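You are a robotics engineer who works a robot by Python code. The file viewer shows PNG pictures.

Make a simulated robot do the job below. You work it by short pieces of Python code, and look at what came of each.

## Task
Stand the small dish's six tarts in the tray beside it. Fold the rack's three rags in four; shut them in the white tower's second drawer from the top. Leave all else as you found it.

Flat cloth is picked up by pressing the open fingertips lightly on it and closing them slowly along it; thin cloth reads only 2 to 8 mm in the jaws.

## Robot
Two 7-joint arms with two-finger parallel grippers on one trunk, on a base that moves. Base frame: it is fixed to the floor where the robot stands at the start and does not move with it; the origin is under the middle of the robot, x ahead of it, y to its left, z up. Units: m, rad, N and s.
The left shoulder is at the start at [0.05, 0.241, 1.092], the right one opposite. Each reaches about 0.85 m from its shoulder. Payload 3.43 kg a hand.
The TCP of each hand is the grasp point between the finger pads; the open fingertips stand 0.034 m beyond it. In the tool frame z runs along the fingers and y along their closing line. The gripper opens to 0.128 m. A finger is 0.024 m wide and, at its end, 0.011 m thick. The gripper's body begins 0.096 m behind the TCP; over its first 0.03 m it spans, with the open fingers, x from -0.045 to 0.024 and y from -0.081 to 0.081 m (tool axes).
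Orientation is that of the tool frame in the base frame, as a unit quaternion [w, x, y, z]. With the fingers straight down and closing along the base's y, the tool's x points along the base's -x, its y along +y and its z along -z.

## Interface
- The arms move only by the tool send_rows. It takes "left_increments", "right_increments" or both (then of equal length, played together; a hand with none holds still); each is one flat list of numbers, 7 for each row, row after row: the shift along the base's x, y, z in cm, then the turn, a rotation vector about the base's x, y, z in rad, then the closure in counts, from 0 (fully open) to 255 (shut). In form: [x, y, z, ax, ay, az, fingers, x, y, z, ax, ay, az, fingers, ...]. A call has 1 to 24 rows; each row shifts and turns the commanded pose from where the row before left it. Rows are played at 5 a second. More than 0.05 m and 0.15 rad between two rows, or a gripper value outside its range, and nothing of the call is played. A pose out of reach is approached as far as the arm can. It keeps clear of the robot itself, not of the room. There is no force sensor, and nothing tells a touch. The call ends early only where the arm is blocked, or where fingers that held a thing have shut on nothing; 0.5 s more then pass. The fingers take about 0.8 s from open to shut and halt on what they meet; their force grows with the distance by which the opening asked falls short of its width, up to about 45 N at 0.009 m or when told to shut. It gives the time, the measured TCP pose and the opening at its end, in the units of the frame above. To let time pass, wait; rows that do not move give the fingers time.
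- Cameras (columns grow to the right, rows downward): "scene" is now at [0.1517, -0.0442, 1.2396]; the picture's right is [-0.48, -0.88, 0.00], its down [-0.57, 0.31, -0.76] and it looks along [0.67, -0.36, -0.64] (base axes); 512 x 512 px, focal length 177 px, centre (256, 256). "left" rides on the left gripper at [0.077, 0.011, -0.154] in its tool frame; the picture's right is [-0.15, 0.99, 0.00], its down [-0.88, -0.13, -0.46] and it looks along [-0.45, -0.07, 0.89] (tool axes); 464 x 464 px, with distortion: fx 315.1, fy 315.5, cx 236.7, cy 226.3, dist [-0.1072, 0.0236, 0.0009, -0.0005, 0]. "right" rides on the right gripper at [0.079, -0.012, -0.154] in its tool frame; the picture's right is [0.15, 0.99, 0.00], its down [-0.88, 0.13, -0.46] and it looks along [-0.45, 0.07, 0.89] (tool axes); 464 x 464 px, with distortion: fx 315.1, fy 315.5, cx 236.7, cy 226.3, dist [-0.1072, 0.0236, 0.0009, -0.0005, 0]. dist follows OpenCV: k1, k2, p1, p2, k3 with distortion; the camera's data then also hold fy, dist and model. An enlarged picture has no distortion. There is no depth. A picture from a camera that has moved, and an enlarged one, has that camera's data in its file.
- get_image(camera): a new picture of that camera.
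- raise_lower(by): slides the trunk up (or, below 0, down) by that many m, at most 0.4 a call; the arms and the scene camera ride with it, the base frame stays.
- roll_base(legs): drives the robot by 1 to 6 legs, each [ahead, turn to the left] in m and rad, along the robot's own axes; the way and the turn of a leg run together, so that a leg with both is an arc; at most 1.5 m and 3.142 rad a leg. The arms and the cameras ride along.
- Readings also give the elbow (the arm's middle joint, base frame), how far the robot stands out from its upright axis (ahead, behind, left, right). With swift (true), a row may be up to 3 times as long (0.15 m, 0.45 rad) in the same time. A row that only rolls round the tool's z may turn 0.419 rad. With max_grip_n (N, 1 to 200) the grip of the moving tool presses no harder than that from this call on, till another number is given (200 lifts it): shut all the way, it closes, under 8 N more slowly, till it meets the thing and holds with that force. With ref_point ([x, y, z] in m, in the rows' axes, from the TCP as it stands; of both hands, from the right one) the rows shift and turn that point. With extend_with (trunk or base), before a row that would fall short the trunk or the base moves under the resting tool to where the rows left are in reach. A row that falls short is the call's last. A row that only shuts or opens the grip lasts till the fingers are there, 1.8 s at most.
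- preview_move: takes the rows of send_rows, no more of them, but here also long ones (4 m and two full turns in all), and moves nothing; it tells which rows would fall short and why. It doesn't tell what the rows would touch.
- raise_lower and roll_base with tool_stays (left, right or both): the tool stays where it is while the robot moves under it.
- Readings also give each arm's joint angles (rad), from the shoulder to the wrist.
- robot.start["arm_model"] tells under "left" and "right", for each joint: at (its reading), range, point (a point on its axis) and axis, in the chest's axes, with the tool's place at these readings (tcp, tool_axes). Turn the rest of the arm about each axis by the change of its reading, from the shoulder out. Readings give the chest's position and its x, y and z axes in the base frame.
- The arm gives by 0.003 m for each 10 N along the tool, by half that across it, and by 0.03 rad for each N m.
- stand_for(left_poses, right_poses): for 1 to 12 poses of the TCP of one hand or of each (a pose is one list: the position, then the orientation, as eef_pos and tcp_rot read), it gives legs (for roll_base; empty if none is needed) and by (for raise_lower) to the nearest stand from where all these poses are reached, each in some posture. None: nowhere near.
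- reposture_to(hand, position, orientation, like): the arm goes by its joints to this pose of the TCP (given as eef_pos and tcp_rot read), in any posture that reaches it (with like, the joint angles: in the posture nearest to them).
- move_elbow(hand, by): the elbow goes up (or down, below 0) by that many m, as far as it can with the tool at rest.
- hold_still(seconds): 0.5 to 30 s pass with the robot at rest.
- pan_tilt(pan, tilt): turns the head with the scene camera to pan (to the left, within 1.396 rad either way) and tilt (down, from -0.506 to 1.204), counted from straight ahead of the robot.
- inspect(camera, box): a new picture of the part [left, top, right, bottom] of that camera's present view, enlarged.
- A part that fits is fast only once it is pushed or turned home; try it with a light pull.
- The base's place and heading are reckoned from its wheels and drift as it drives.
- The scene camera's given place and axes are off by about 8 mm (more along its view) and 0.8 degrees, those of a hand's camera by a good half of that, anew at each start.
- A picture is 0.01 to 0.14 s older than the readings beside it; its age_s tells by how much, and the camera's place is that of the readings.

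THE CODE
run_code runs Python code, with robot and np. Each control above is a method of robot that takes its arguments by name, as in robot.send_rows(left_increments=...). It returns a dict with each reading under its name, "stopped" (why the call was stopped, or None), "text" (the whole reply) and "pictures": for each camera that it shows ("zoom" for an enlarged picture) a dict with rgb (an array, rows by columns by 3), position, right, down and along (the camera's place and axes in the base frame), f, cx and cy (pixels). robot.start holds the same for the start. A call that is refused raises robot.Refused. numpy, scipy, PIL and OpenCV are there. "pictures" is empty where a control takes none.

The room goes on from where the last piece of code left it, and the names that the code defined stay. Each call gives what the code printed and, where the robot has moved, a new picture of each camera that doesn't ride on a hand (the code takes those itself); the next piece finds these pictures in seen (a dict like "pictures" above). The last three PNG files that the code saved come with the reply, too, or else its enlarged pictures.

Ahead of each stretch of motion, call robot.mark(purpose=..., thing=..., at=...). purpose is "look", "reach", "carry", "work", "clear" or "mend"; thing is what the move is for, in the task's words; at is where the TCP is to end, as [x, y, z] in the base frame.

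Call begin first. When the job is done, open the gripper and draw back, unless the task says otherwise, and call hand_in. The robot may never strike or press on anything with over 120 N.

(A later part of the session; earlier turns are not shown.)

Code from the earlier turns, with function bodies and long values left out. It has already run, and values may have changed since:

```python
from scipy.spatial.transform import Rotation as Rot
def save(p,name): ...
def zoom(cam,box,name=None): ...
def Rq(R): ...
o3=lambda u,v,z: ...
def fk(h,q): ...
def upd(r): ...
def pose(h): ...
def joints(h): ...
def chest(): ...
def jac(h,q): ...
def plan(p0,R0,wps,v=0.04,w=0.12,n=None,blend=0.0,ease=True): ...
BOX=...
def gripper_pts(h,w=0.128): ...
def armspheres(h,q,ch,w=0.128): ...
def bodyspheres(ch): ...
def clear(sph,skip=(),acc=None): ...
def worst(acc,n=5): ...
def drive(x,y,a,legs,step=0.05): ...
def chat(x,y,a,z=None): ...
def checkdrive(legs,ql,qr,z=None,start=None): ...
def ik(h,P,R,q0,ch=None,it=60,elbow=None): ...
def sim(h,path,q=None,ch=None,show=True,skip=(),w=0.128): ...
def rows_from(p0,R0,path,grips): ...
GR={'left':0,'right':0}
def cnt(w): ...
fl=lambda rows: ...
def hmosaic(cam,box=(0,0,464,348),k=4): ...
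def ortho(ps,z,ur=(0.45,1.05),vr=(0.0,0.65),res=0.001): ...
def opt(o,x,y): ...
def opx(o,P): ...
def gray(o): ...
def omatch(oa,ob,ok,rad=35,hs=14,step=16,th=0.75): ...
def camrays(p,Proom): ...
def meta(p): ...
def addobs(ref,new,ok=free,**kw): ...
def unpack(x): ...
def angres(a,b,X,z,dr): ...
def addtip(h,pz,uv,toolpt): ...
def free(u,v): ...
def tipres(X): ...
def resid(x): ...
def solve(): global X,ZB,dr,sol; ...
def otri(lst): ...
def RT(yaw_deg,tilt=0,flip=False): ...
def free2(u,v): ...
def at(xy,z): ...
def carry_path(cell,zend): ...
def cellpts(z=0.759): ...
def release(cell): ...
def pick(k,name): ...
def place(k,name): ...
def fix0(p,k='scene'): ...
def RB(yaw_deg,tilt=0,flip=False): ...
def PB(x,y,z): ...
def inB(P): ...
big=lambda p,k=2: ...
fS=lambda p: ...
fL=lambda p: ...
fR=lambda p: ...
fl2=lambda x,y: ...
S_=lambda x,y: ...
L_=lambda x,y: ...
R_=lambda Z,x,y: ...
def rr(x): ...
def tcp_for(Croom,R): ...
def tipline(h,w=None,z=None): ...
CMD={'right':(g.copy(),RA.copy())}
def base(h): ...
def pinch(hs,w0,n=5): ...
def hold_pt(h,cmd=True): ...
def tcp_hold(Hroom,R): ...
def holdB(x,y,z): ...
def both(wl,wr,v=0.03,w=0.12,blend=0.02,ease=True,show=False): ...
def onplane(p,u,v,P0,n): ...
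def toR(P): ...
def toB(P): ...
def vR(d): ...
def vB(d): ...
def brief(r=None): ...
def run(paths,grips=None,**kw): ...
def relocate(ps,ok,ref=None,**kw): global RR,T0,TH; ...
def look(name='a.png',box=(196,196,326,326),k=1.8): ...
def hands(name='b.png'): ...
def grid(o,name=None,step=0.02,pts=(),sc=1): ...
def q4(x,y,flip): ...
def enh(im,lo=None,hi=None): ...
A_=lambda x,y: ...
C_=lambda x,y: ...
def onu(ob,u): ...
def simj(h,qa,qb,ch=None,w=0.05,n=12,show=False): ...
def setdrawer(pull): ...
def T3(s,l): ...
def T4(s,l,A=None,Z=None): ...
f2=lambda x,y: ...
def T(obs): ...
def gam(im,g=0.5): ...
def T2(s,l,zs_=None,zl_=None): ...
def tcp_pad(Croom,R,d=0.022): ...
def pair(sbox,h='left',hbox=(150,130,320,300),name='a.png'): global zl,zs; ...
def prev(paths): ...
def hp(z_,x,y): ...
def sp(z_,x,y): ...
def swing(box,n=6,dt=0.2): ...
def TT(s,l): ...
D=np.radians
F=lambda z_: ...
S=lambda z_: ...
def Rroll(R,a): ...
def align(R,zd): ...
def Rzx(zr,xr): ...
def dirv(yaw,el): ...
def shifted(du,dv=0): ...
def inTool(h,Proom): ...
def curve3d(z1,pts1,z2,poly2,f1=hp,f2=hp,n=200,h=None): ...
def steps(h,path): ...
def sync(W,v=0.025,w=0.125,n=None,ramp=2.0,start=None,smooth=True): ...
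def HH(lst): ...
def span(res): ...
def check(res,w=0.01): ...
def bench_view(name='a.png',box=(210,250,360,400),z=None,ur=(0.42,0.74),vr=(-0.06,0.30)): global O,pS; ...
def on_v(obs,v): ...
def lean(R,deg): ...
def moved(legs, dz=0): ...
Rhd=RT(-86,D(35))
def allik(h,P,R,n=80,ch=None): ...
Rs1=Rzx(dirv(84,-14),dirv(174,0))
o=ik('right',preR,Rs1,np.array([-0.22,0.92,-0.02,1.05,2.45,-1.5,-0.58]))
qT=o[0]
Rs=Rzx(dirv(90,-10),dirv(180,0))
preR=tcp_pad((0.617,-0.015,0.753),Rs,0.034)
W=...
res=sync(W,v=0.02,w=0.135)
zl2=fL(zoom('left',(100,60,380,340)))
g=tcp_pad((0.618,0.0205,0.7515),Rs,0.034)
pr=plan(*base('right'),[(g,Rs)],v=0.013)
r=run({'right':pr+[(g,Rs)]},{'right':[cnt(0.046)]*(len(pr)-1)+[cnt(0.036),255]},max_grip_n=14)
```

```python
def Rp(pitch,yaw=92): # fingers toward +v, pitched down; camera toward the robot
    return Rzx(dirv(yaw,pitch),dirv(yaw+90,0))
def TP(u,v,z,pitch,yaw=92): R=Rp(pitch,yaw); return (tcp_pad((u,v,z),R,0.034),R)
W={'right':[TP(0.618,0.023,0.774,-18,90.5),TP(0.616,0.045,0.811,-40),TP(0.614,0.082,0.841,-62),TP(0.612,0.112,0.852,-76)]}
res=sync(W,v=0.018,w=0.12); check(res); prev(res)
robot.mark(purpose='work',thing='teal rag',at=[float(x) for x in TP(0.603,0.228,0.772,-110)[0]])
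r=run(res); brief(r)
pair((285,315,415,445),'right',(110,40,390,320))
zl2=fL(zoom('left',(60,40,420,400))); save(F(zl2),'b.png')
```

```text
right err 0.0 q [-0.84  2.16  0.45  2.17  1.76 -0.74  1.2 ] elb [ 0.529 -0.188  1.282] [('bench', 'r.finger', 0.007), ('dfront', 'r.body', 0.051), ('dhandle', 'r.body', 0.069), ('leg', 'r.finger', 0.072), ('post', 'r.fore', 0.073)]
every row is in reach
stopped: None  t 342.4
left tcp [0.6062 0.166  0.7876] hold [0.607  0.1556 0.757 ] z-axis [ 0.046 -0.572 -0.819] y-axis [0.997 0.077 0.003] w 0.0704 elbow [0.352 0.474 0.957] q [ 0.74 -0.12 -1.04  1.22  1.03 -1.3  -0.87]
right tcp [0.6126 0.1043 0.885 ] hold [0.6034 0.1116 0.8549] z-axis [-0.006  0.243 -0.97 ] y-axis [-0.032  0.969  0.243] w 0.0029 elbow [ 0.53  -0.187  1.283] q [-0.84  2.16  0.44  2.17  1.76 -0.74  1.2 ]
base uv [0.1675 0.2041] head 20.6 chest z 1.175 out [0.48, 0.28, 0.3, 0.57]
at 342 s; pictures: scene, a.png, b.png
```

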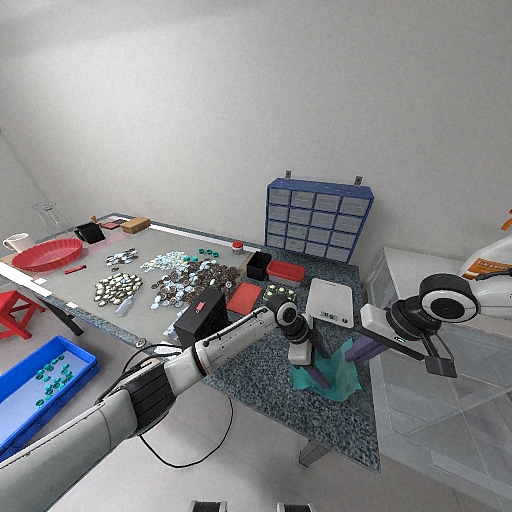

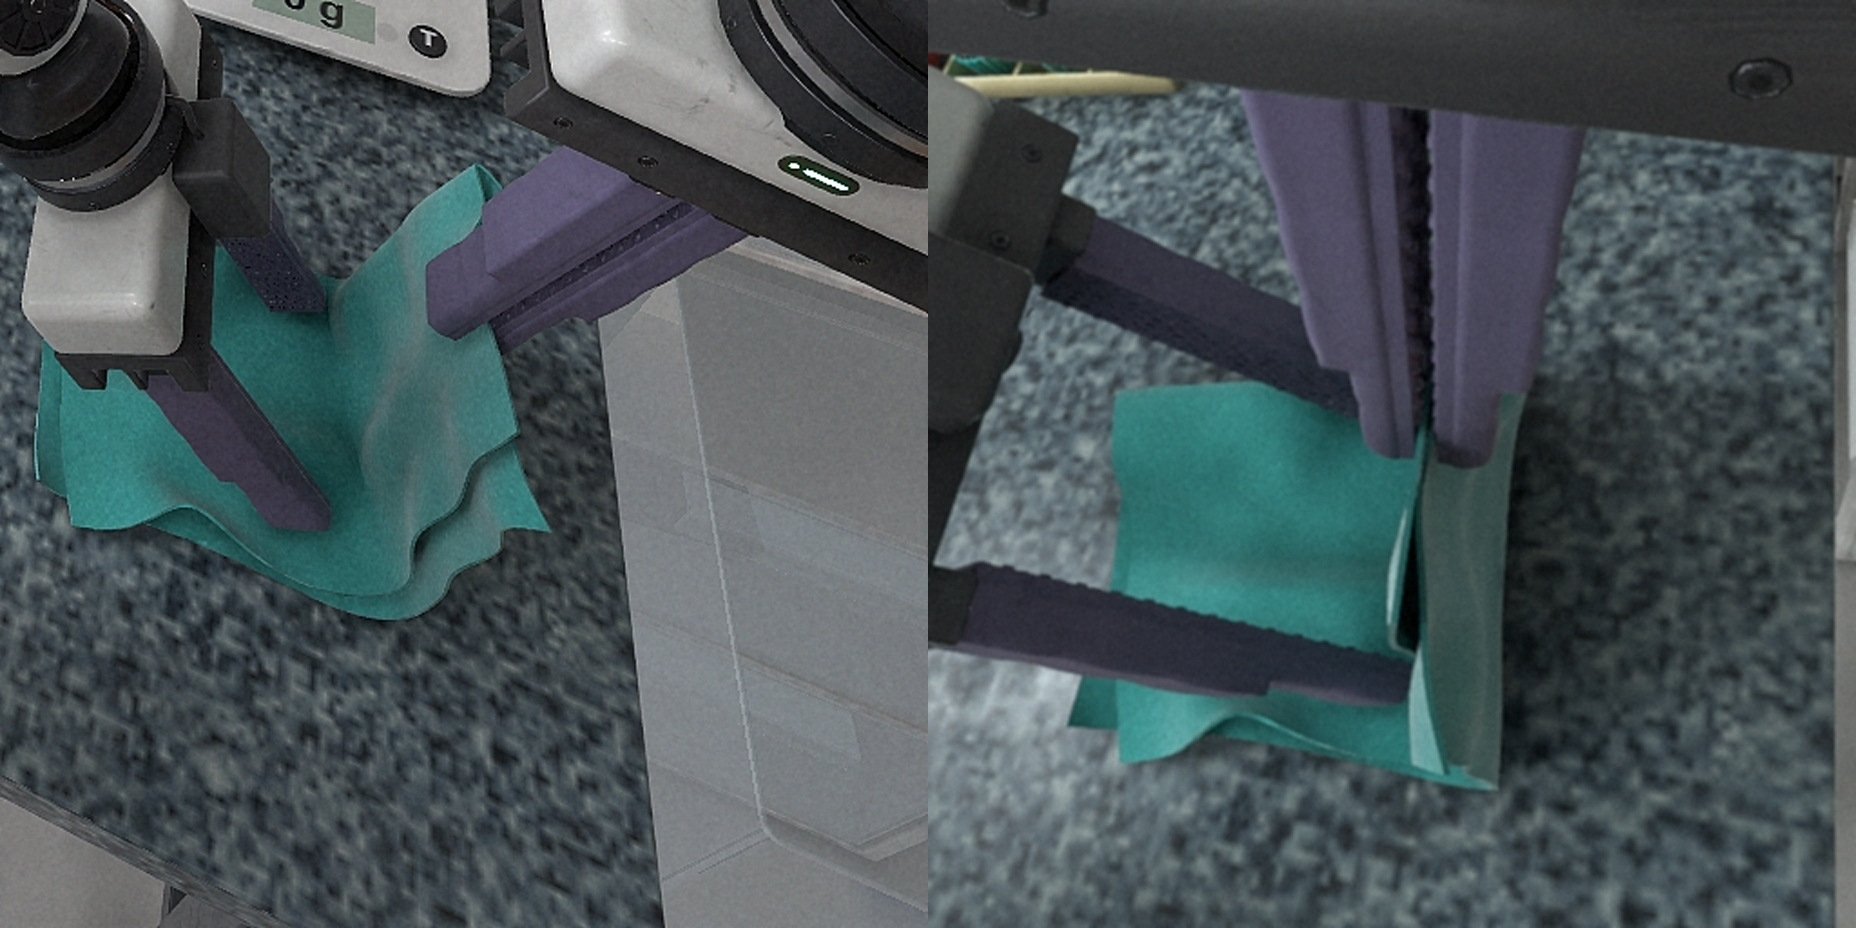

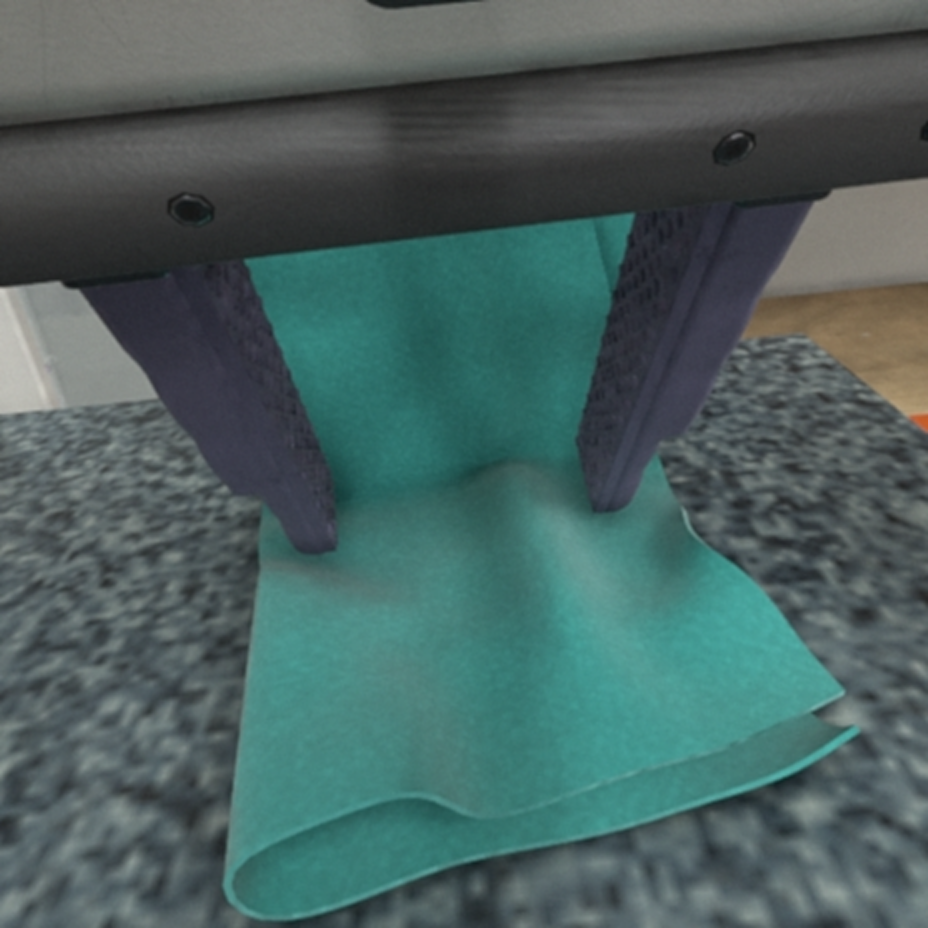

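```python
Rpark=RT(-70,D(35))
W={'left':HH([((0.605,0.185,0.79),Rhd),((0.56,0.27,0.845),RT(-80,D(35))),((0.49,0.335,0.89),Rpark),((0.465,0.35,0.90),Rpark)]),
   'right':[TP(0.611,0.118,0.852,-80),TP(0.607,0.145,0.846,-95,93),TP(0.601,0.178,0.823,-108,94),TP(0.596,0.203,0.795,-118,95)]}
res=sync(W,v=0.028,w=0.12); check(res); prev(res)
def armgap(res):
    ql,qr=joints('left'),joints('right'); m=[]
    n=max(len(x) for x in res.values())
    for i in range(n):
        if 'left' in res: ql=ik('left',*res['left'][min(i,len(res['left'])-1)],ql)[0]
        if 'right' in res: qr=ik('right',*res['right'][min(i,len(res['right'])-1)],qr)[0]
        A=armspheres('left',ql,chest(),0.07); B=armspheres('right',qr,chest(),0.02)
        m.append(min(np.linalg.norm(np.array(a[0])-np.array(b[0]))-a[1]-b[1] for a in A for b in B))
    print('gap',np.round(m,3))
print(armspheres('left',joints('left'),chest(),0.07)[0])
try: armgap(res)
except Exception as e: print(e)
```

```text
rows 12 span 0.0943 0.2163
left err 0.0 q [ 0.57  0.57 -0.65  2.28  1.26 -1.63 -0.36] elb [0.224 0.65  0.958] [('bench', 'l.finger', 0.013), ('heater', 'l.cam', 0.038), ('heater', 'l.fore', 0.041), ('heater', 'l.body', 0.083), ('leg', 'l.finger', 0.085)]
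right err 0.1818 q [-1.13  2.55  0.83  2.07  1.68 -1.22  1.58] elb [ 0.59  -0.067  1.275] [('bench', 'r.finger', 0.097), ('leg', 'r.finger', 0.137), ('scale', 'r.finger', 0.177), ('tower', 'r.body', 0.186), ('spray', 'r.body', 0.205)]
right hand would fall short: row 8, 9, 10, 11, 12 (row 8: joint 1, 2 at its end (1 is at the shoulder); short by 0.012 m and 0.07 rad; the last pose is in reach with the trunk moved by -0.15 m; with extend_with the robot looks for a place from which the rows are in reach)
[[ 0.2696  0.3783  1.175 ]
 [ 0.2966  0.3725  1.1478]
 [ 0.3236  0.3667  1.1205]
 [ 0.3507  0.3609  1.0932]
 [ 0.3777  0.3551  1.066 ]
 [ 0.4047  0.3493  1.0387]
 [ 0.4318  0.3436  1.0114]
 [ 0.4588  0.3378  0.9842]
 [ 0.4858  0.332   0.9569]
 [ 0.4858  0.332   0.9569]
 [ 0.5077  0.3015  0.96  ]
 [ 0.5296  0.2711  0.9631]
 [ 0.5514  0.2407  0.9662]
 [ 0.5733  0.2103  0.9692]
 [ 0.5952  0.1799  0.9723]
 [ 0.617   0.1494  0.9754]
 [ 0.6389  0.119   0.9785]
 [ 0.6607  0.0886  0.9816]
 [ 0.6607  0.0886  0.9816]
 [ 0.6592  0.0826  0.9728]
 [ 0.6576  0.0766  0.964 ]
 [ 0.6561  0.0707  0.9552]
 [ 0.6545  0.0647  0.9464]
 [ 0.6529  0.0587  0.9376]
 [ 0.6514  0.0527  0.9288]
 [ 0.6498  0.0468  0.92  ]
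 [ 0.6482  0.0408  0.9112]
 [ 0.5856 -0.0622  0.7674]
 [ 0.5749 -0.0595  0.7674]
 [ 0.5905 -0.0432  0.7536]
 [ 0.5799 -0.0404  0.7536]
 [ 0.5882 -0.0519  0.7826]
 [ 0.5776 -0.0491  0.7826]
 [ 0.5932 -0.0329  0.7688]
 [ 0.5826 -0.0301  0.7688]
 [ 0.5909 -0.0416  0.7978]
 [ 0.5715 -0.0365  0.7978]
 [ 0.5959 -0.0226  0.784 ]
 [ 0.5765 -0.0175  0.784 ]
 [ 0.5935 -0.0312  0.813 ]
 [ 0.5742 -0.0262  0.813 ]
 [ 0.5985 -0.0122  0.7992]
 [ 0.5792 -0.0072  0.7992]
 [ 0.5962 -0.0209  0.8282]
 [ 0.5768 -0.0159  0.8282]
 [ 0.6012 -0.0019  0.8144]
 [ 0.5818  0.0031  0.8144]
 [ 0.5988 -0.0106  0.8434]
 [ 0.5795 -0.0055  0.8434]
 [ 0.6038  0.0084  0.8296]
 [ 0.5845  0.0135  0.8296]
 [ 0.6015 -0.0003  0.8586]
 [ 0.5821  0.0048  0.8586]
 [ 0.6065  0.0187  0.8448]
 [ 0.5871  0.0238  0.8448]
 [ 0.6041  0.0101  0.8738]
 [ 0.5848  0.0151  0.8738]
 [ 0.6091  0.0291  0.86  ]
 [ 0.5898  0.0341  0.86  ]
 [ 0.6533 -0.0799  0.7676]
 [ 0.6639 -0.0827  0.7676]
 [ 0.6583 -0.0609  0.7538]
 [ 0.6689 -0.0637  0.7538]
 [ 0.6559 -0.0696  0.7828]
 [ 0.6666 -0.0723  0.7828]
 [ 0.6609 -0.0506  0.769 ]
 [ 0.6716 -0.0533  0.769 ]
 [ 0.6586 -0.0592  0.798 ]
 [ 0.678  -0.0643  0.798 ]
 [ 0.6636 -0.0402  0.7842]
 [ 0.6829 -0.0453  0.7842]
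 [ 0.6613 -0.0489  0.8132]
 [ 0.6806 -0.0539  0.8132]
 [ 0.6662 -0.0299  0.7994]
 [ 0.6856 -0.0349  0.7994]
 [ 0.6639 -0.0386  0.8284]
 [ 0.6833 -0.0436  0.8284]
 [ 0.6689 -0.0196  0.8146]
 [ 0.6883 -0.0246  0.8146]
 [ 0.6666 -0.0282  0.8436]
 [ 0.6859 -0.0333  0.8436]
 [ 0.6716 -0.0092  0.8298]
 [ 0.6909 -0.0143  0.8298]
 [ 0.6692 -0.0179  0.8588]
 [ 0.6886 -0.023   0.8588]
 [ 0.6742  0.0011  0.845 ]
 [ 0.6936 -0.004   0.845 ]
 [ 0.6719 -0.0076  0.874 ]
 [ 0.6912 -0.0126  0.874 ]
 [ 0.6769  0.0114  0.8602]
 [ 0.6962  0.0064  0.8603]
 [ 0.5528 -0.0045  0.8927]
 [ 0.5571  0.0122  0.9172]
 [ 0.5724 -0.0096  0.8927]
 [ 0.5767  0.0071  0.9173]
 [ 0.592  -0.0147  0.8928]
 [ 0.5963  0.002   0.9173]
 [ 0.6116 -0.0198  0.8928]
 [ 0.6159 -0.0031  0.9174]
 [ 0.6312 -0.0249  0.8929]
 [ 0.6354 -0.0082  0.9174]
 [ 0.6508 -0.03    0.8929]
 [ 0.655  -0.0133  0.9175]
 [ 0.6703 -0.0351  0.8929]
 [ 0.6746 -0.0184  0.9175]
 [ 0.6899 -0.0402  0.893 ]
 [ 0.6942 -0.0235  0.9176]
 [ 0.7095 -0.0453  0.893 ]
 [ 0.7138 -0.0286  0.9176]
 [ 0.5576  0.0138  0.8795]
 [ 0.5619  0.0304  0.904 ]
 [ 0.5772  0.0086  0.8795]
 [ 0.5814  0.0253  0.9041]
 [ 0.5967  0.0035  0.8796]
 [ 0.601   0.0202  0.9041]
 [ 0.6163 -0.0016  0.8796]
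 [ 0.6206  0.0151  0.9042]
 [ 0.6359 -0.0067  0.8796]
 [ 0.6402  0.01    0.9042]
 [ 0.6555 -0.0118  0.8797]
 [ 0.6598  0.0049  0.9043]
 [ 0.6751 -0.0169  0.8797]
 [ 0.6794 -0.0002  0.9043]
 [ 0.6947 -0.022   0.8798]
 [ 0.699  -0.0053  0.9043]
 [ 0.7143 -0.0271  0.8798]
 [ 0.7186 -0.0104  0.9044]
 [ 0.5623  0.032   0.8663]
 [ 0.5666  0.0487  0.8908]
 [ 0.5819  0.0269  0.8663]
 [ 0.5862  0.0435  0.8909]
 [ 0.6015  0.0218  0.8663]
 [ 0.6058  0.0384  0.8909]
 [ 0.6211  0.0166  0.8664]
 [ 0.6254  0.0333  0.891 ]
 [ 0.6407  0.0115  0.8664]
 [ 0.645   0.0282  0.891 ]
 [ 0.6603  0.0064  0.8665]
 [ 0.6646  0.0231  0.891 ]
 [ 0.6799  0.0013  0.8665]
 [ 0.6842  0.018   0.8911]
 [ 0.6995 -0.0038  0.8666]
 [ 0.7038  0.0129  0.8911]
 [ 0.7191 -0.0089  0.8666]
 [ 0.7234  0.0078  0.8912]
 [ 0.5671  0.0502  0.853 ]
 [ 0.5714  0.0669  0.8776]
 [ 0.5867  0.0451  0.8531]
 [ 0.591   0.0618  0.8777]
 [ 0.6063  0.04    0.8531]
 [ 0.6106  0.0566  0.8777]
 [ 0.6259  0.0349  0.8532]
 [ 0.6302  0.0515  0.8777]
 [ 0.6455  0.0297  0.8532]
 [ 0.6498  0.0464  0.8778]
 [ 0.6651  0.0246  0.8533]
 [ 0.6694  0.0413  0.8778]
 [ 0.6847  0.0195  0.8533]
 [ 0.689   0.0362  0.8779]
 [ 0.7043  0.0144  0.8534]
 [ 0.7086  0.0311  0.8779]
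 [ 0.7239  0.0093  0.8534]
 [ 0.7282  0.026   0.878 ]
 [ 0.6551  0.0867  0.8691]
 [ 0.662   0.1134  0.9084]
 [ 0.6861  0.0786  0.8691]
 [ 0.693   0.1053  0.9084]
 [ 0.663   0.1168  0.8472]
 [ 0.6699  0.1435  0.8865]
 [ 0.694   0.1087  0.8473]
 [ 0.7009  0.1354  0.8866]]
The truth value of an array with more than one element is ambiguous. Use a.any() or a.all()
at 342 s; pictures: scene
```

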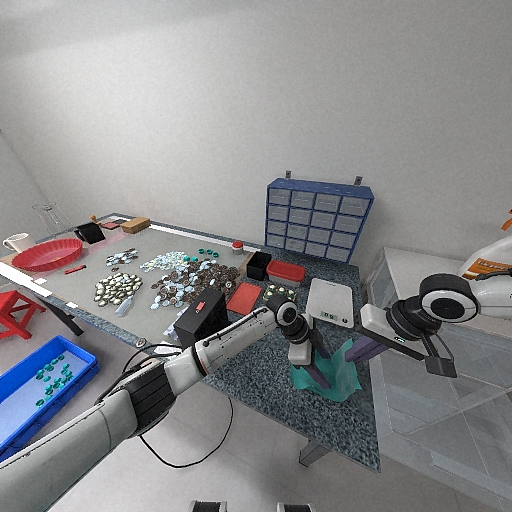

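```python
def selfmotion(h,P,R,q,sgn,n=60,step=0.08,ch=None):
    out=[q.copy()]; prevn=None
    for i in range(n):
        J=np.zeros((6,7)); f0=fk(h,q,chest() if ch is None else ch)
        for j in range(7):
            dq=q.copy(); dq[j]+=1e-5; f1=fk(h,dq,chest() if ch is None else ch)
            J[:3,j]=(f1[0]-f0[0])/1e-5; J[3:,j]=Rot.from_matrix(f1[1]@f0[1].T).as_rotvec()/1e-5
        nv=np.linalg.svd(J)[2][-1]
        if prevn is None: nv=nv*sgn*np.sign(nv[2])
        elif nv@prevn<0: nv=-nv
        prevn=nv; o=ik(h,P,R,q+nv*step,ch=ch)
        if o[1]>1e-3 or np.abs(o[0]-q).max()<0.01: break
        q=o[0]; out.append(q)
    return out
P0,R0=pose('right')
Wfull=W['right']+[TP(0.593,0.222,0.768,-128,95)]
pr=sync({'right':Wfull})['right']
for sg in (1,-1):
    for q in selfmotion('right',P0,R0,joints('right'),sg,step=0.2)[::2]:
        print(sg,q.round(2),toR(fk('right',q,chest())[2][3]).round(3),end=' '); sim('right',pr,q=q,show=False,w=0.01)
```

```text
Traceback (most recent call last):
  File "code183", line 20, in <module>
    for q in selfmotion('right',P0,R0,joints('right'),sg,step=0.2)[::2]:
             ~~~~~~~~~~^^^^^^^^^^^^^^^^^^^^^^^^^^^^^^^^^^^^^^^^^^^
  File "code183", line 5, in selfmotion
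    J=np.zeros((6,7)); f0=fk(h,q,chest() if ch is None else ch)
                          ~~^^^^^^^^^^^^^^^^^^^^^^^^^^^^^^^^^^^
TypeError: fk() takes 2 positional arguments but 3 were given
at 342 s; pictures: none, as the robot has not moved
```

```python
f0=fk('right',joints('right')); print([np.shape(x) for x in f0])
def selfmotion(h,P,R,q,sgn,n=60,step=0.08,ch=None):
    out=[q.copy()]; prevn=None
    for i in range(n):
        J=np.zeros((6,7)); f0=fk(h,q)
        for j in range(7):
            dq=q.copy(); dq[j]+=1e-5; f1=fk(h,dq)
            J[:3,j]=(f1[0]-f0[0])/1e-5; J[3:,j]=Rot.from_matrix(f1[1]@f0[1].T).as_rotvec()/1e-5
        nv=np.linalg.svd(J)[2][-1]
        if prevn is None: nv=nv*sgn*np.sign(nv[2])
        elif nv@prevn<0: nv=-nv
        prevn=nv; o=ik(h,P,R,q+nv*step,ch=ch)
        if o[1]>1e-3 or np.abs(o[0]-q).max()<0.01: break
        q=o[0]; out.append(q)
    return out
for sg in (1,-1):
    for q in selfmotion('right',P0,R0,joints('right'),sg,step=0.2)[::2]:
        print(sg,q.round(2),toR(ik('right',P0,R0,q)[2][3]).round(3),end=' '); sim('right',pr,q=q,show=False,w=0.01)
```

```text
[(3,), (3, 3), (7, 3), (7, 3)]
1 [-0.84  2.16  0.44  2.17  1.76 -0.74  1.2 ] [ 0.529 -0.187  1.283] right err 0.2668 q [-1.13  2.55  0.81  2.08  1.66 -1.25  1.59] elb [ 0.59  -0.068  1.275] [('bench', 'r.finger', 0.097), ('leg', 'r.finger', 0.131), ('scale', 'r.finger', 0.177), ('tower', 'r.body', 0.189), ('bench', 'r.body', 0.203)]
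1 [-1.02  2.02  0.7   2.17  1.65 -0.91  1.23] [ 0.525 -0.211  1.24 ] right err 0.2668 q [-1.13  2.55  0.81  2.08  1.66 -1.25  1.59] elb [ 0.59  -0.068  1.275] [('bench', 'r.finger', 0.097), ('leg', 'r.finger', 0.131), ('scale', 'r.finger', 0.177), ('tower', 'r.body', 0.189), ('bench', 'r.body', 0.203)]
-1 [-0.84  2.16  0.44  2.17  1.76 -0.74  1.2 ] [ 0.529 -0.187  1.283] right err 0.2668 q [-1.13  2.55  0.81  2.08  1.66 -1.25  1.59] elb [ 0.59  -0.068  1.275] [('bench', 'r.finger', 0.097), ('leg', 'r.finger', 0.131), ('scale', 'r.finger', 0.177), ('tower', 'r.body', 0.189), ('bench', 'r.body', 0.203)]
-1 [-0.73  2.35  0.25  2.17  1.93 -0.54  1.11] [ 0.532 -0.149  1.326] right err 0.2668 q [-1.13  2.55  0.81  2.08  1.66 -1.25  1.59] elb [ 0.59  -0.068  1.275] [('bench', 'r.finger', 0.097), ('leg', 'r.finger', 0.131), ('scale', 'r.finger', 0.177), ('tower', 'r.body', 0.189), ('bench', 'r.body', 0.203)]
-1 [-0.69  2.51  0.13  2.17  2.17 -0.39  0.94] [ 0.531 -0.11   1.356] right err 0.2668 q [-1.13  2.55  0.81  2.08  1.66 -1.25  1.59] elb [ 0.59  -0.068  1.275] [('bench', 'r.finger', 0.097), ('leg', 'r.finger', 0.131), ('scale', 'r.finger', 0.177), ('tower', 'r.body', 0.189), ('bench', 'r.body', 0.203)]
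at 342 s; pictures: none, as the robot has not moved
```

```python
def under(h,legs,dz,q=None,P=None,n=10):
    q=joints(h) if q is None else q; P=pose(h) if P is None else P; e=0; acc={}
    for k in np.linspace(0,1,n+1)[1:]:
        f,g_,c=moved([[a*k,t*k] for a,t in legs],dz*k); o=ik(h,P[0],P[1],q,ch=c); q=o[0]; e=max(e,o[1]); clear(armspheres(h,q,c,0.05),acc=acc)
    return q,c,e,worst(acc,2)
for legs,dz in [([[0,0]],-0.15),([[0,0]],-0.2),([[0,0.35]],0),([[0,0.25]],-0.12),([[0,0.35]],-0.12)]:
    q,c,e,wv=under('right',legs,dz); print(legs,dz,q.round(2),round(float(e),4),end=' '); sim('right',pr,q=q,ch=c,show=False,w=0.01)
```

```text
[[0, 0]] -0.15 [-0.46  2.1   0.58  2.14  2.11 -1.15  1.09] 0.0 right err 0.1962 q [-1.13  2.55  1.14  2.01  1.82 -1.64  1.57] elb [ 0.589 -0.065  1.131] [('bench', 'r.finger', 0.042), ('leg', 'r.finger', 0.088), ('bench', 'r.body', 0.139), ('bench', 'r.wrist', 0.174), ('scale', 'r.finger', 0.175)]
[[0, 0]] -0.2 [-0.39  2.12  0.64  2.08  2.22 -1.27  1.07] 0.0 right err 0.1832 q [-1.13  2.55  1.25  1.98  1.86 -1.77  1.56] elb [ 0.588 -0.064  1.083] [('bench', 'r.finger', 0.029), ('leg', 'r.finger', 0.079), ('bench', 'r.body', 0.123), ('bench', 'r.wrist', 0.16), ('scale', 'r.finger', 0.173)]
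[[0, 0.35]] 0 [ 0.16  2.1  -0.76  2.41  1.67 -0.58  1.18] 0.0 right err 0.1356 q [-1.13  2.55  0.59  2.03  1.79 -1.24  1.77] elb [0.659 0.092 1.272] [('bench', 'r.finger', 0.059), ('leg', 'r.finger', 0.133), ('bench', 'r.body', 0.151), ('heater', 'r.body', 0.156), ('scale', 'r.finger', 0.169)]
[[0, 0.25]] -0.12 [-0.11  1.27  0.52  2.36  1.7  -1.83  1.31] 0.0 right err 0.0982 q [-1.13  2.55  0.94  1.98  1.88 -1.61  1.73] elb [0.643 0.047 1.157] [('bench', 'r.finger', 0.035), ('leg', 'r.finger', 0.113), ('bench', 'r.body', 0.115), ('heater', 'r.body', 0.145), ('heater', 'r.wrist', 0.153)]
[[0, 0.35]] -0.12 [ 0.63  2.22 -0.68  2.41  2.1  -1.02  0.99] 0.0 right err 0.0551 q [-1.13  2.55  0.87  1.97  1.91 -1.6   1.79] elb [0.657 0.094 1.156] [('bench', 'r.finger', 0.026), ('bench', 'r.body', 0.099), ('heater', 'r.wrist', 0.114), ('heater', 'r.fore', 0.121), ('leg', 'r.finger', 0.122)]
at 342 s; pictures: none, as the robot has not moved
```

```python
dv=-0.118
Pn=P0+vB([0,dv,0]); p1=plan(P0,R0,[(Pn,R0)])
q1_=sim('right',p1,show=False,w=0.01)
for pf,vf in [(-128,0.222),(-115,0.222),(-105,0.22)]:
    Wf=[TP(0.607,0.145+dv,0.846,-92,93),TP(0.601,0.178+dv,0.823,-92+(pf+92)*0.5,94),TP(0.596,0.203+dv,0.795,-92+(pf+92)*0.8,95),TP(0.593,vf+dv,0.768,pf,95)]
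    pr=sync({'right':Wf},start={'right':(Pn,R0)})['right']; print(pf,end=' '); sim('right',pr,q=q1_,show=False,w=0.01)
for sg in (1,-1):
    print(sg,[ (q.round(2)[:3].tolist(),toR(ik('right',Pn,R0,q)[2][3]).round(2).tolist()) for q in selfmotion('right',Pn,R0,q1_,sg,step=0.25)[::2]])
```

```text
right err 0.0 q [-0.35  1.34  0.27  2.16  1.5  -1.43  0.83] elb [ 0.406 -0.288  1.107] [('post', 'r.fore', 0.086), ('post', 'r.upper', 0.086), ('shelf', 'r.fore', 0.088), ('shelf', 'r.upper', 0.088), ('bench', 'r.finger', 0.102)]
-128 right err 0.0 q [ 1.18  0.45 -1.7   1.7   1.18 -1.99  1.59] elb [ 0.592 -0.02   1.062] [('bench', 'r.finger', 0.012), ('leg', 'r.finger', 0.056), ('bench', 'r.body', 0.074), ('post', 'r.fore', 0.092), ('post', 'r.upper', 0.092)]
-115 right err 0.0 q [ 0.96  0.63 -1.37  1.88  1.02 -1.99  1.47] elb [ 0.565 -0.082  1.028] [('bench', 'r.finger', 0.015), ('leg', 'r.finger', 0.058), ('post', 'r.fore', 0.091), ('post', 'r.upper', 0.091), ('shelf', 'r.fore', 0.093)]
-105 right err 0.0 q [ 0.7   0.71 -1.02  2.    0.89 -1.98  1.31] elb [ 0.526 -0.121  0.993] [('bench', 'r.finger', 0.018), ('leg', 'r.finger', 0.06), ('post', 'r.fore', 0.092), ('post', 'r.upper', 0.092), ('shelf', 'r.fore', 0.094)]
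1 [([-0.35, 1.34, 0.27], [0.41, -0.29, 1.11]), ([-0.68, 1.47, 0.51], [0.41, -0.29, 1.15]), ([-1.05, 1.51, 0.85], [0.42, -0.29, 1.16])]
-1 [([-0.35, 1.34, 0.27], [0.41, -0.29, 1.11]), ([-0.16, 1.06, 0.24], [0.4, -0.26, 1.03]), ([-0.03, 0.8, 0.3], [0.39, -0.21, 0.96])]
at 342 s; pictures: none, as the robot has not moved
```

```python
pl0,Rl0=base('left'); pr0,Rr0=base('right')
full=sync({'left':[(pl0+vB([0,-0.118,0]),Rl0)],'right':[(pr0+vB([0,-0.122,0]),Rr0)]},v=0.016); check(full,0.05); prev(full)
res=sync({'left':[(pl0+vB([0,-0.05,0]),Rl0)],'right':[(pr0+vB([0,-0.054,0.002]),Rr0)]},v=0.014)
robot.mark(purpose='carry',thing='teal rag',at=[float(x) for x in full['right'][-1][0]])
r=run(res); brief(r)
pair((295,320,425,450),'right',(110,40,390,320))
zl2=fL(zoom('left',(60,40,420,400))); save(F(zl2),'b.png')
```

```text
rows 9 span 0.1079 0.1096
left err 0.0 q [ 0.98 -0.38 -1.45  0.88  1.34 -0.99 -0.74] elb [0.399 0.406 1.021] [('bench', 'l.finger', 0.006), ('leg', 'l.finger', 0.042), ('heater', 'l.fore', 0.052), ('heater', 'l.upper', 0.086), ('bench', 'l.cam', 0.1)]
right err 0.0 q [-0.39  1.33  0.31  2.15  1.5  -1.44  0.81] elb [ 0.403 -0.289  1.105] [('post', 'r.fore', 0.085), ('post', 'r.upper', 0.085), ('shelf', 'r.fore', 0.086), ('shelf', 'r.upper', 0.086), ('bench', 'r.finger', 0.097)]
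left hand would fall short: row 7, 8, 9 (row 7: the arm would meet the robot's body; short by 0.017 m and 0.0 rad; no clear posture reaches the last pose from here; it does with the tool turned by [-0.209, -0.105, 0.105] rad about the base axes; with extend_with the robot looks for a place from which the rows are in reach)
stopped: None  t 344.1
left tcp [0.6061 0.1163 0.7881] hold [0.6069 0.1059 0.7575] z-axis [ 0.043 -0.572 -0.819] y-axis [0.997 0.075 0.   ] w 0.0704 elbow [0.36  0.437 0.965] q [ 0.75 -0.24 -1.07  1.11  0.99 -1.26 -0.84]
right tcp [0.6122 0.05   0.8874] hold [0.603  0.0572 0.8573] z-axis [-0.007  0.243 -0.97 ] y-axis [-0.034  0.969  0.243] w 0.0029 elbow [ 0.486 -0.241  1.256] q [-0.66  1.94  0.3   2.19  1.73 -0.87  1.03]
base uv [0.1674 0.2042] head 20.6 chest z 1.175 out [0.47, 0.28, 0.3, 0.6]
at 344 s; pictures: scene, a.png, b.png
```

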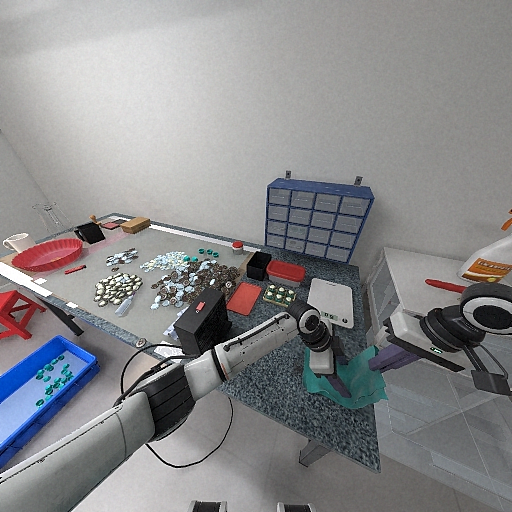

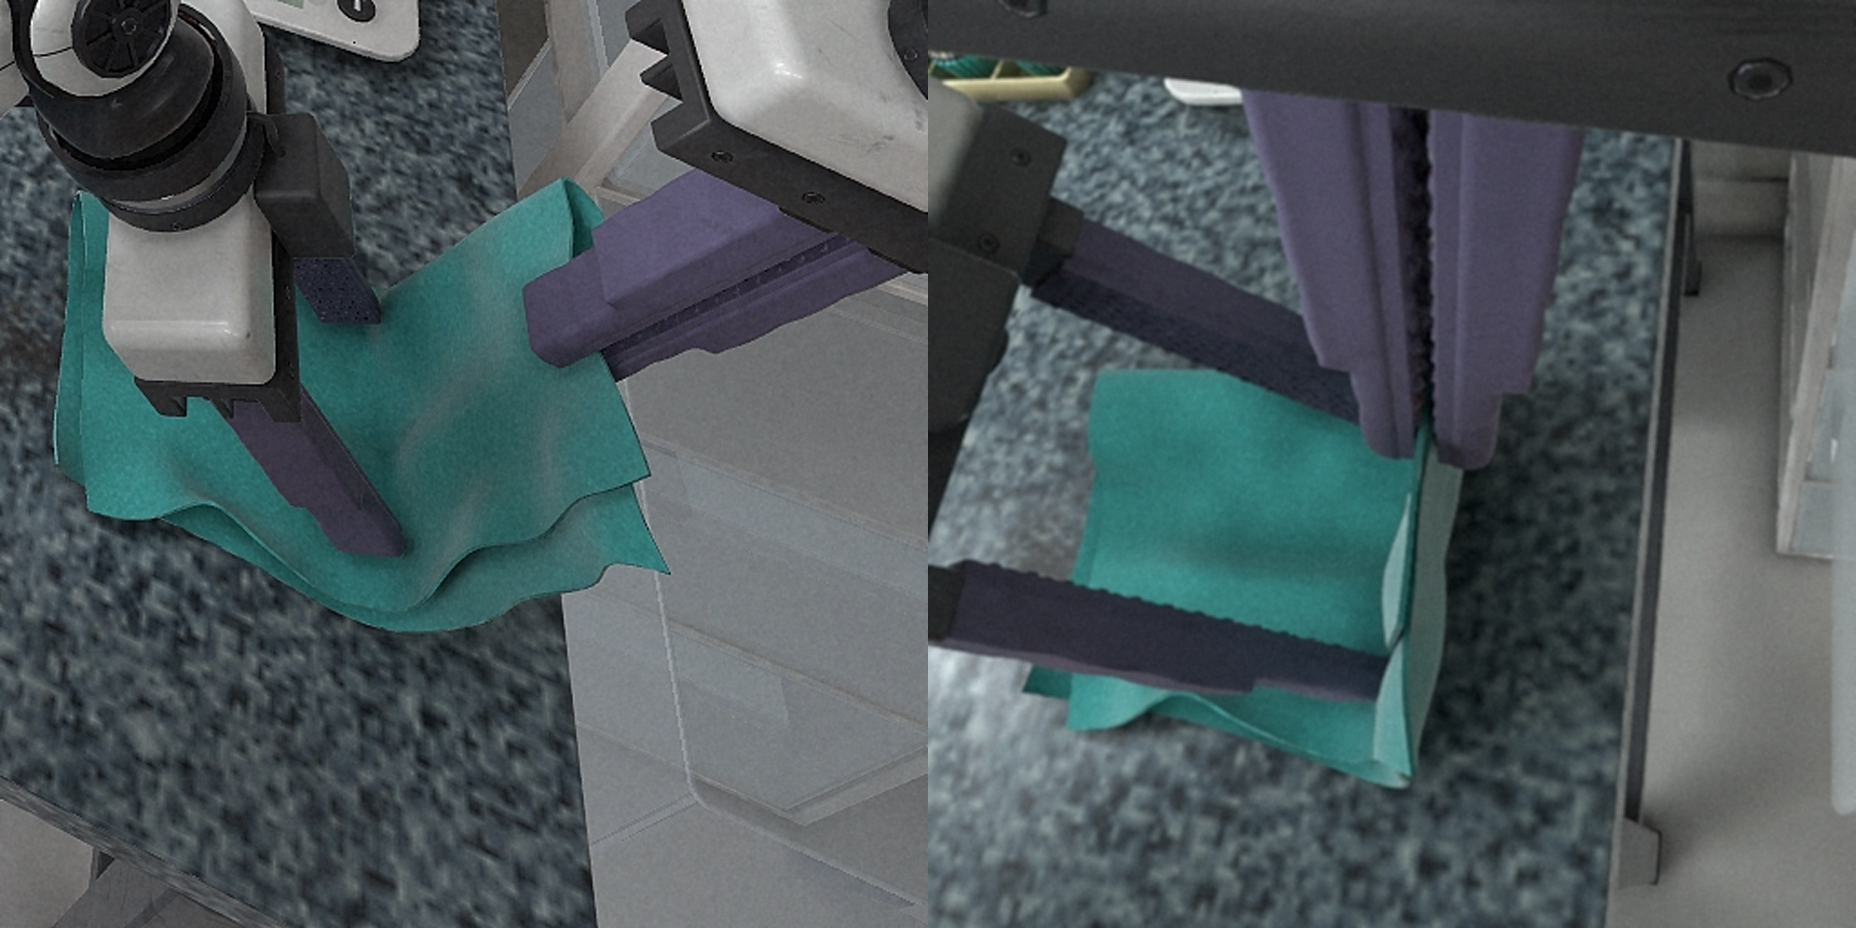

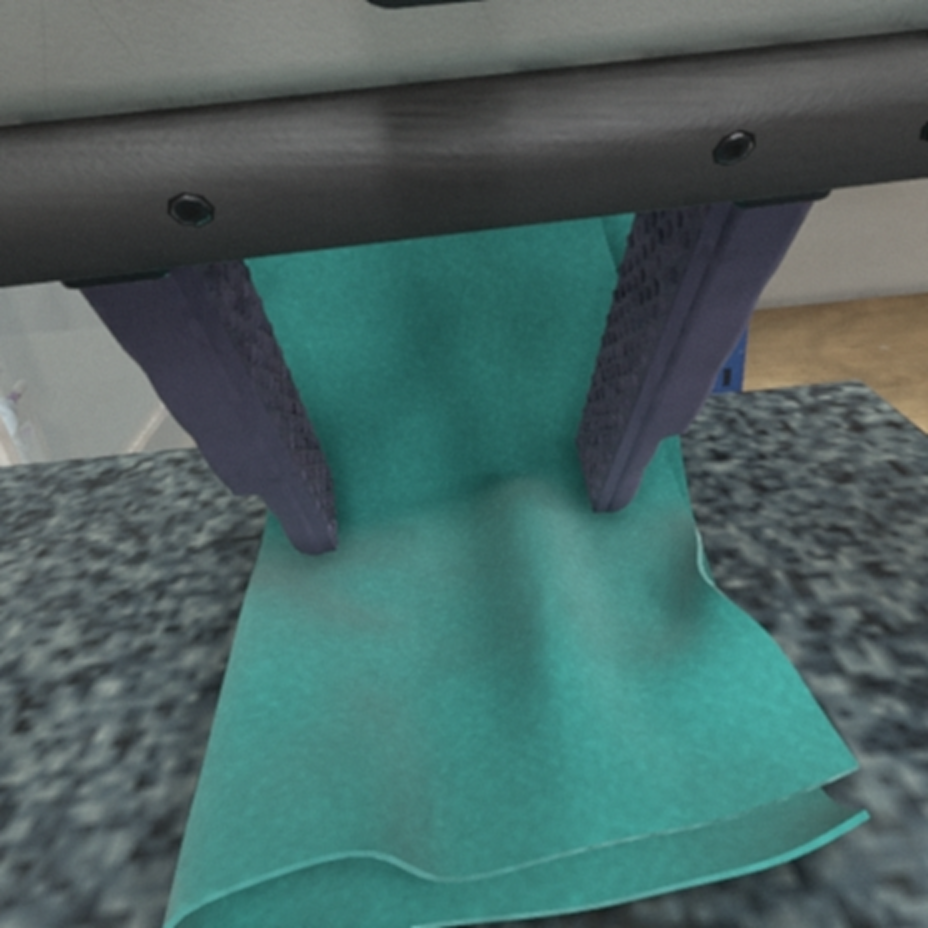

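```python
import inspect as _i
pair((240,260,400,420),'left',(80,80,400,400))
```

```text
at 344 s; pictures: a.png
```

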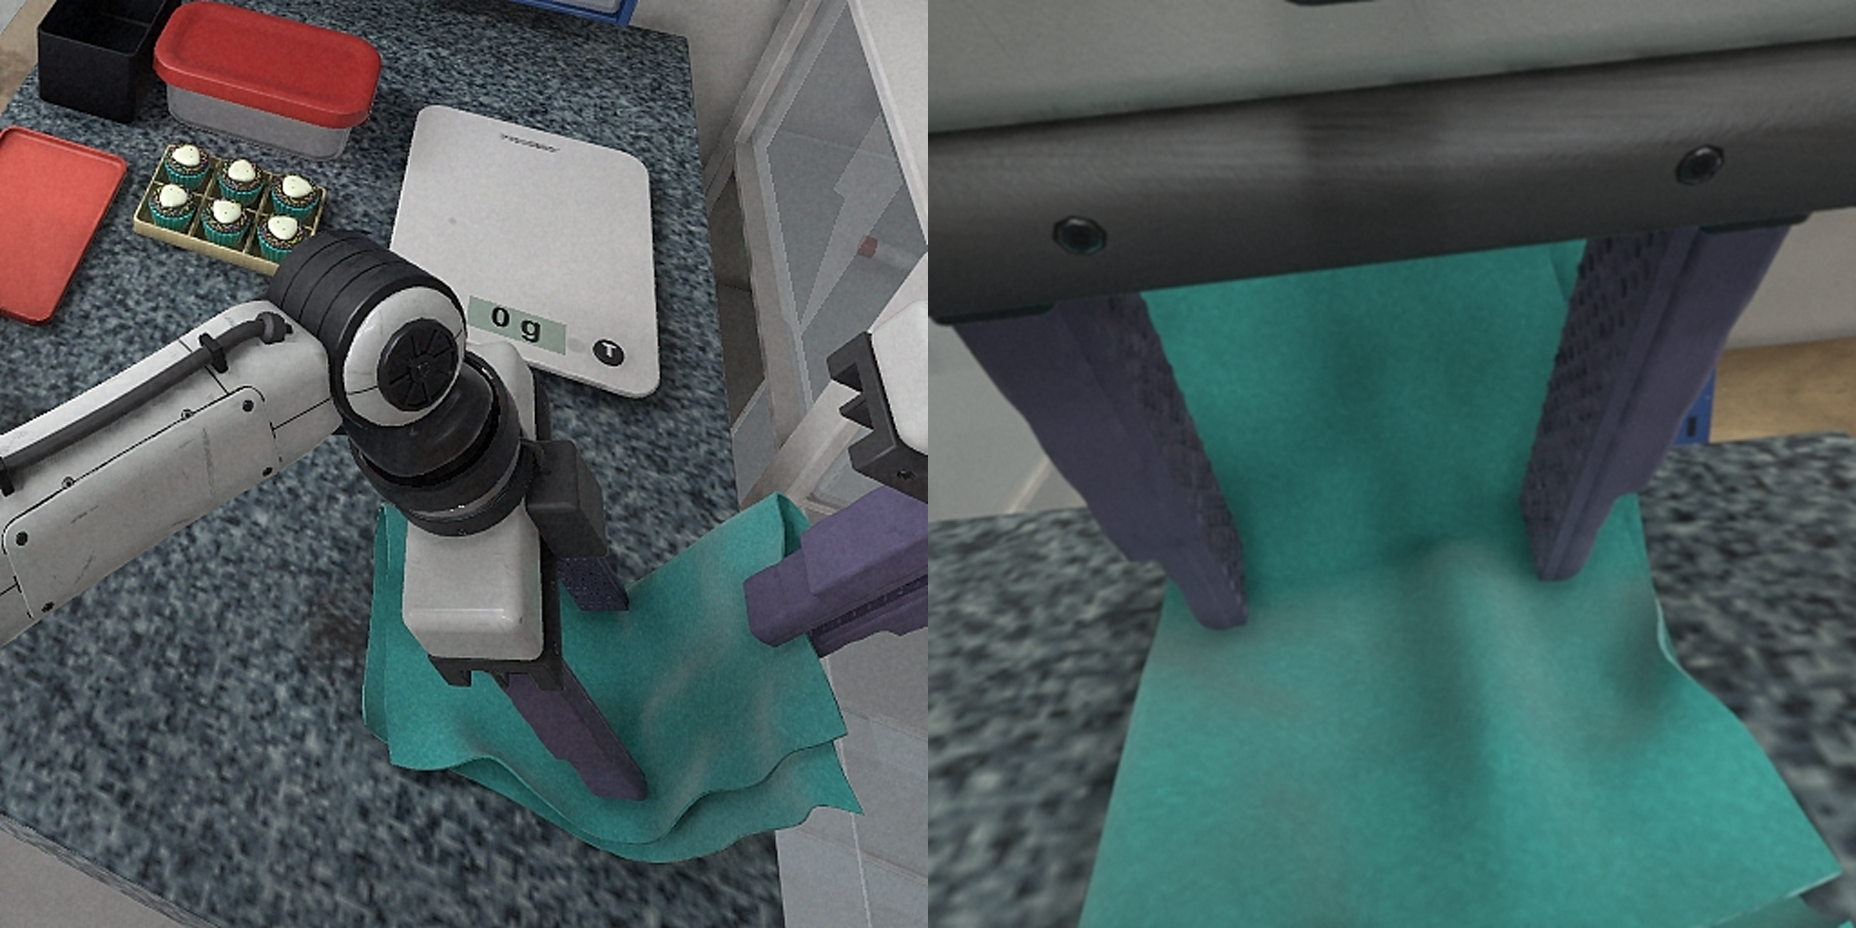

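```python
print(hold_pt('left'),hold_pt('right'),toR(base('right')[0]+base('right')[1]@[0,0,0.034]))
print(joints('left').round(2),joints('right').round(2))
pl,Rl=base('left');pr,Rr=base('right')
dv=vB(np.array([0,-0.043,0]))
res=sync({'left':[(pl+dv+[0,0,-0.001],Rl)],'right':[(pr+dv,Rr)]},v=0.015)
print(len(res['left']));check(res) if False else None
for h in res: sim(h,res[h],show=False,w=0.07)
prev(res)
print(BOX)
print(GR)
```

```text
[0.607 0.106 0.757] [0.603  0.057  0.8569] [0.612 0.058 0.854]
[ 0.75 -0.24 -1.07  1.11  0.99 -1.26 -0.84] [-0.66  1.94  0.3   2.19  1.73 -0.87  1.03]
4
left err 0.0 q [ 0.77 -0.36 -1.1   0.97  0.97 -1.21 -0.84] elb [0.367 0.402 0.977] [('bench', 'l.finger', 0.005), ('leg', 'l.finger', 0.036), ('heater', 'l.fore', 0.078), ('heater', 'l.upper', 0.09), ('bench', 'l.cam', 0.099)]
right err 0.0 q [-0.34  1.65  0.09  2.17  1.64 -1.12  0.9 ] elb [ 0.439 -0.282  1.194] [('bench', 'r.finger', 0.098), ('post', 'r.fore', 0.106), ('post', 'r.upper', 0.106), ('shelf', 'r.fore', 0.115), ('shelf', 'r.upper', 0.115)]
left hand would fall short: row 3 (row 3: the arm would meet the robot's body; short by 0.007 m and 0.0 rad; the last pose is in reach with the trunk moved by -0.05 m; with extend_with the robot looks for a place from which the rows are in reach)
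{'bench': ([0.4545, 0.025, 0.715], [1.25, 2.0, np.float64(0.7463321479373843)]), 'leg': ([0.5, 0.05, 0], [0.545, 0.095, 0.72]), 'heater': ([0.49, 0.485, 0.74], [0.646, 0.56, 0.915]), 'heaterfoot': ([0.49, 0.45, 0.74], [0.646, 0.57, 0.765]), 'tower': ([0.823, -0.437, 0.655], [1.25, -0.047, 0.885]), 'spray': ([0.84, -0.42, 0.88], [1.1, -0.1, 1.16]), 'cabinet': ([1.02, 0.1, 0.83], [1.26, 0.52, 1.14]), 'post': ([0.314, -0.47, 0], [0.357, -0.424, 1.52]), 'shelf': ([-0.58, -0.88, 1.104], [0.355, -0.425, 1.1465]), 'shelfup': ([-0.58, -0.88, 1.455], [0.355, -0.425, 1.51]), 'shelflow': ([-0.58, -0.88, 0.0], [0.355, -0.425, 0.8]), 'scale': ([0.78, 0.06, 0.74], [0.97, 0.235, 0.765]), 'wall': ([-2, -1.2, 0], [2, -0.88, 2.5]), 'blackbox': ([0.88, 0.43, 0.74], [0.99, 0.535, 0.825]), 'lidbox': ([0.899, 0.265, 0.74], [1.0, 0.44, 0.82]), 'post2': ([-0.6, -0.47, 0], [-0.53, -0.42, 1.52]), 'tartbox': ([0.02, -0.7, 1.148], [0.175, -0.595, 1.215]), 'table2': ([-2, -0.9, 0], [-0.59, -0.42, 0.78]), 'dfront': ([np.float64(0.5690439609580351), -0.42, 0.44], [np.float64(0.5740439609580351), -0.06, 0.655]), 'dhandle': ([np.float64(0.5440439609580351), -0.333, 0.618], [np.float64(0.5690439609580351), -0.15, 0.643]), 'dleft': ([np.float64(0.5690439609580351), -0.066, 0.44], [0.823, -0.06, 0.655]), 'dright': ([np.float64(0.5690439609580351), -0.42, 0.44], [0.823, -0.414, 0.655]), 'dfloor': ([np.float64(0.5690439609580351), -0.42, 0.44], [0.823, -0.06, 0.448]), 'towerlow': ([0.823, -0.437, 0], [1.25, -0.047, 0.44]), 'tophandle': ([0.797, -0.333, 0.835], [0.823, -0.15, 0.862])}
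{'left': 115.546875, 'right': 255}
at 344 s; pictures: scene
```

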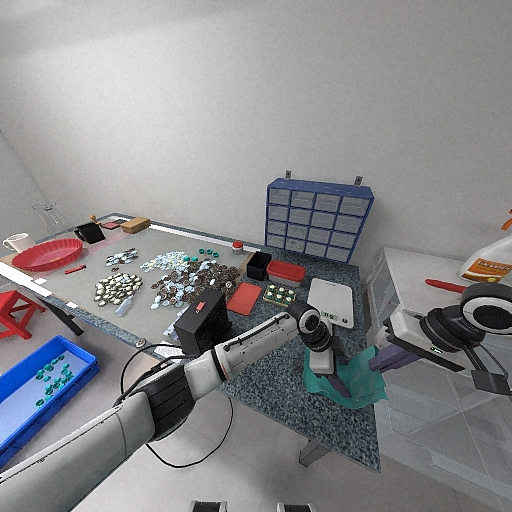

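```python
for tilt,dvv in [(45,-0.068),(50,-0.068),(54,-0.068)]:
    R2=RT(-86,D(tilt))
    res=sync({'left':HH([((0.607,0.106+dvv,0.7565),R2)]),'right':[(pr+vB(np.array([0,dvv,0])),Rr)]},v=0.015)
    print(tilt,len(res['left']))
    for h in res: sim(h,res[h],show=False,w=0.07)
    prev(res)
```

```text
45 6
left err 0.0 q [ 0.69 -0.35 -1.04  0.94  1.06 -1.09 -0.98] elb [0.353 0.4   0.963] [('bench', 'l.finger', 0.006), ('leg', 'l.finger', 0.036), ('bench', 'l.cam', 0.068), ('heater', 'l.fore', 0.076), ('bench', 'l.body', 0.089)]
right err 0.0 q [-0.4   1.34  0.32  2.15  1.51 -1.44  0.81] elb [ 0.403 -0.289  1.107] [('post', 'r.fore', 0.084), ('post', 'r.upper', 0.084), ('shelf', 'r.fore', 0.086), ('shelf', 'r.upper', 0.086), ('bench', 'r.finger', 0.098)]
left hand would fall short: row 6 (row 6: the arm would meet the robot's body; short by 0.004 m and 0.017 rad; the last pose is in reach with the trunk moved by -0.05 m; with extend_with the robot looks for a place from which the rows are in reach)
50 6
left err 0.0 q [ 0.66 -0.33 -1.    0.95  1.13 -1.06 -1.08] elb [0.345 0.405 0.953] [('bench', 'l.finger', 0.006), ('leg', 'l.finger', 0.036), ('bench', 'l.cam', 0.052), ('heater', 'l.fore', 0.076), ('bench', 'l.body', 0.08)]
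right err 0.0 q [-0.4   1.34  0.32  2.15  1.51 -1.44  0.81] elb [ 0.403 -0.289  1.107] [('post', 'r.fore', 0.084), ('post', 'r.upper', 0.084), ('shelf', 'r.fore', 0.086), ('shelf', 'r.upper', 0.086), ('bench', 'r.finger', 0.098)]
every row is in reach
54 6
left err 0.0 q [ 0.63 -0.31 -0.96  0.93  1.19 -1.04 -1.17] elb [0.339 0.408 0.947] [('bench', 'l.finger', 0.006), ('leg', 'l.finger', 0.036), ('bench', 'l.cam', 0.038), ('bench', 'l.body', 0.073), ('heater', 'l.fore', 0.075)]
right err 0.0 q [-0.4   1.34  0.32  2.15  1.51 -1.44  0.81] elb [ 0.403 -0.289  1.107] [('post', 'r.fore', 0.084), ('post', 'r.upper', 0.084), ('shelf', 'r.fore', 0.086), ('shelf', 'r.upper', 0.086), ('bench', 'r.finger', 0.098)]
every row is in reach
at 344 s; pictures: scene
```

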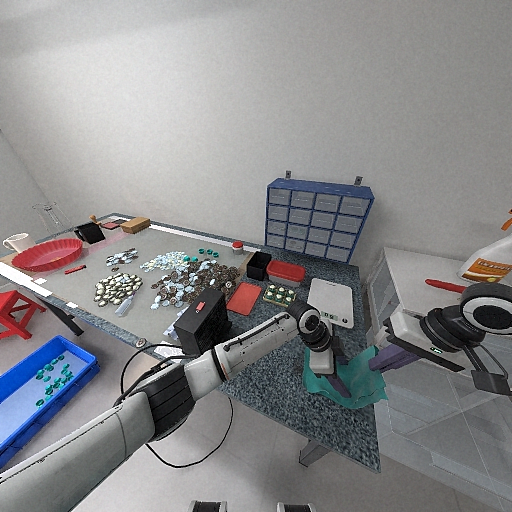

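```python
R2=RT(-86,D(50));dvv=-0.068
res=sync({'left':HH([((0.607,0.106+dvv,0.7560),R2)]),'right':[(pr+vB(np.array([0,dvv,0])),Rr)]},v=0.013)
robot.mark(purpose='work',thing='teal rag: slide the fold to the bench edge',at=[float(x) for x in res['right'][-1][0]])
r=run(res)
brief() if 'brief' in globals() else None
print(joints('left').round(2),joints('right').round(2))
pair((270,290,420,440),'left',(80,80,400,400))
```

```text
left tcp [0.6053 0.0558 0.7833] hold [0.6065 0.038  0.7564] z-axis [ 0.052 -0.763 -0.645] y-axis [0.998 0.067 0.002] w 0.0704 elbow [0.386 0.445 0.998] q [ 0.92 -0.24 -1.48  0.94  1.62 -0.79 -1.01]
right tcp [ 0.6128 -0.0178  0.8872] hold [ 0.6036 -0.0108  0.857 ] z-axis [-0.004  0.238 -0.971] y-axis [-0.035  0.971  0.238] w 0.0029 elbow [ 0.404 -0.289  1.111] q [-0.41  1.35  0.32  2.15  1.5  -1.42  0.82]
base uv [0.1675 0.2041] head 20.6 chest z 1.1766 out [0.46, 0.28, 0.3, 0.61]
[ 0.92 -0.24 -1.48  0.94  1.62 -0.79 -1.01] [-0.41  1.35  0.32  2.15  1.5  -1.42  0.82]
at 347 s; pictures: scene, a.png
```

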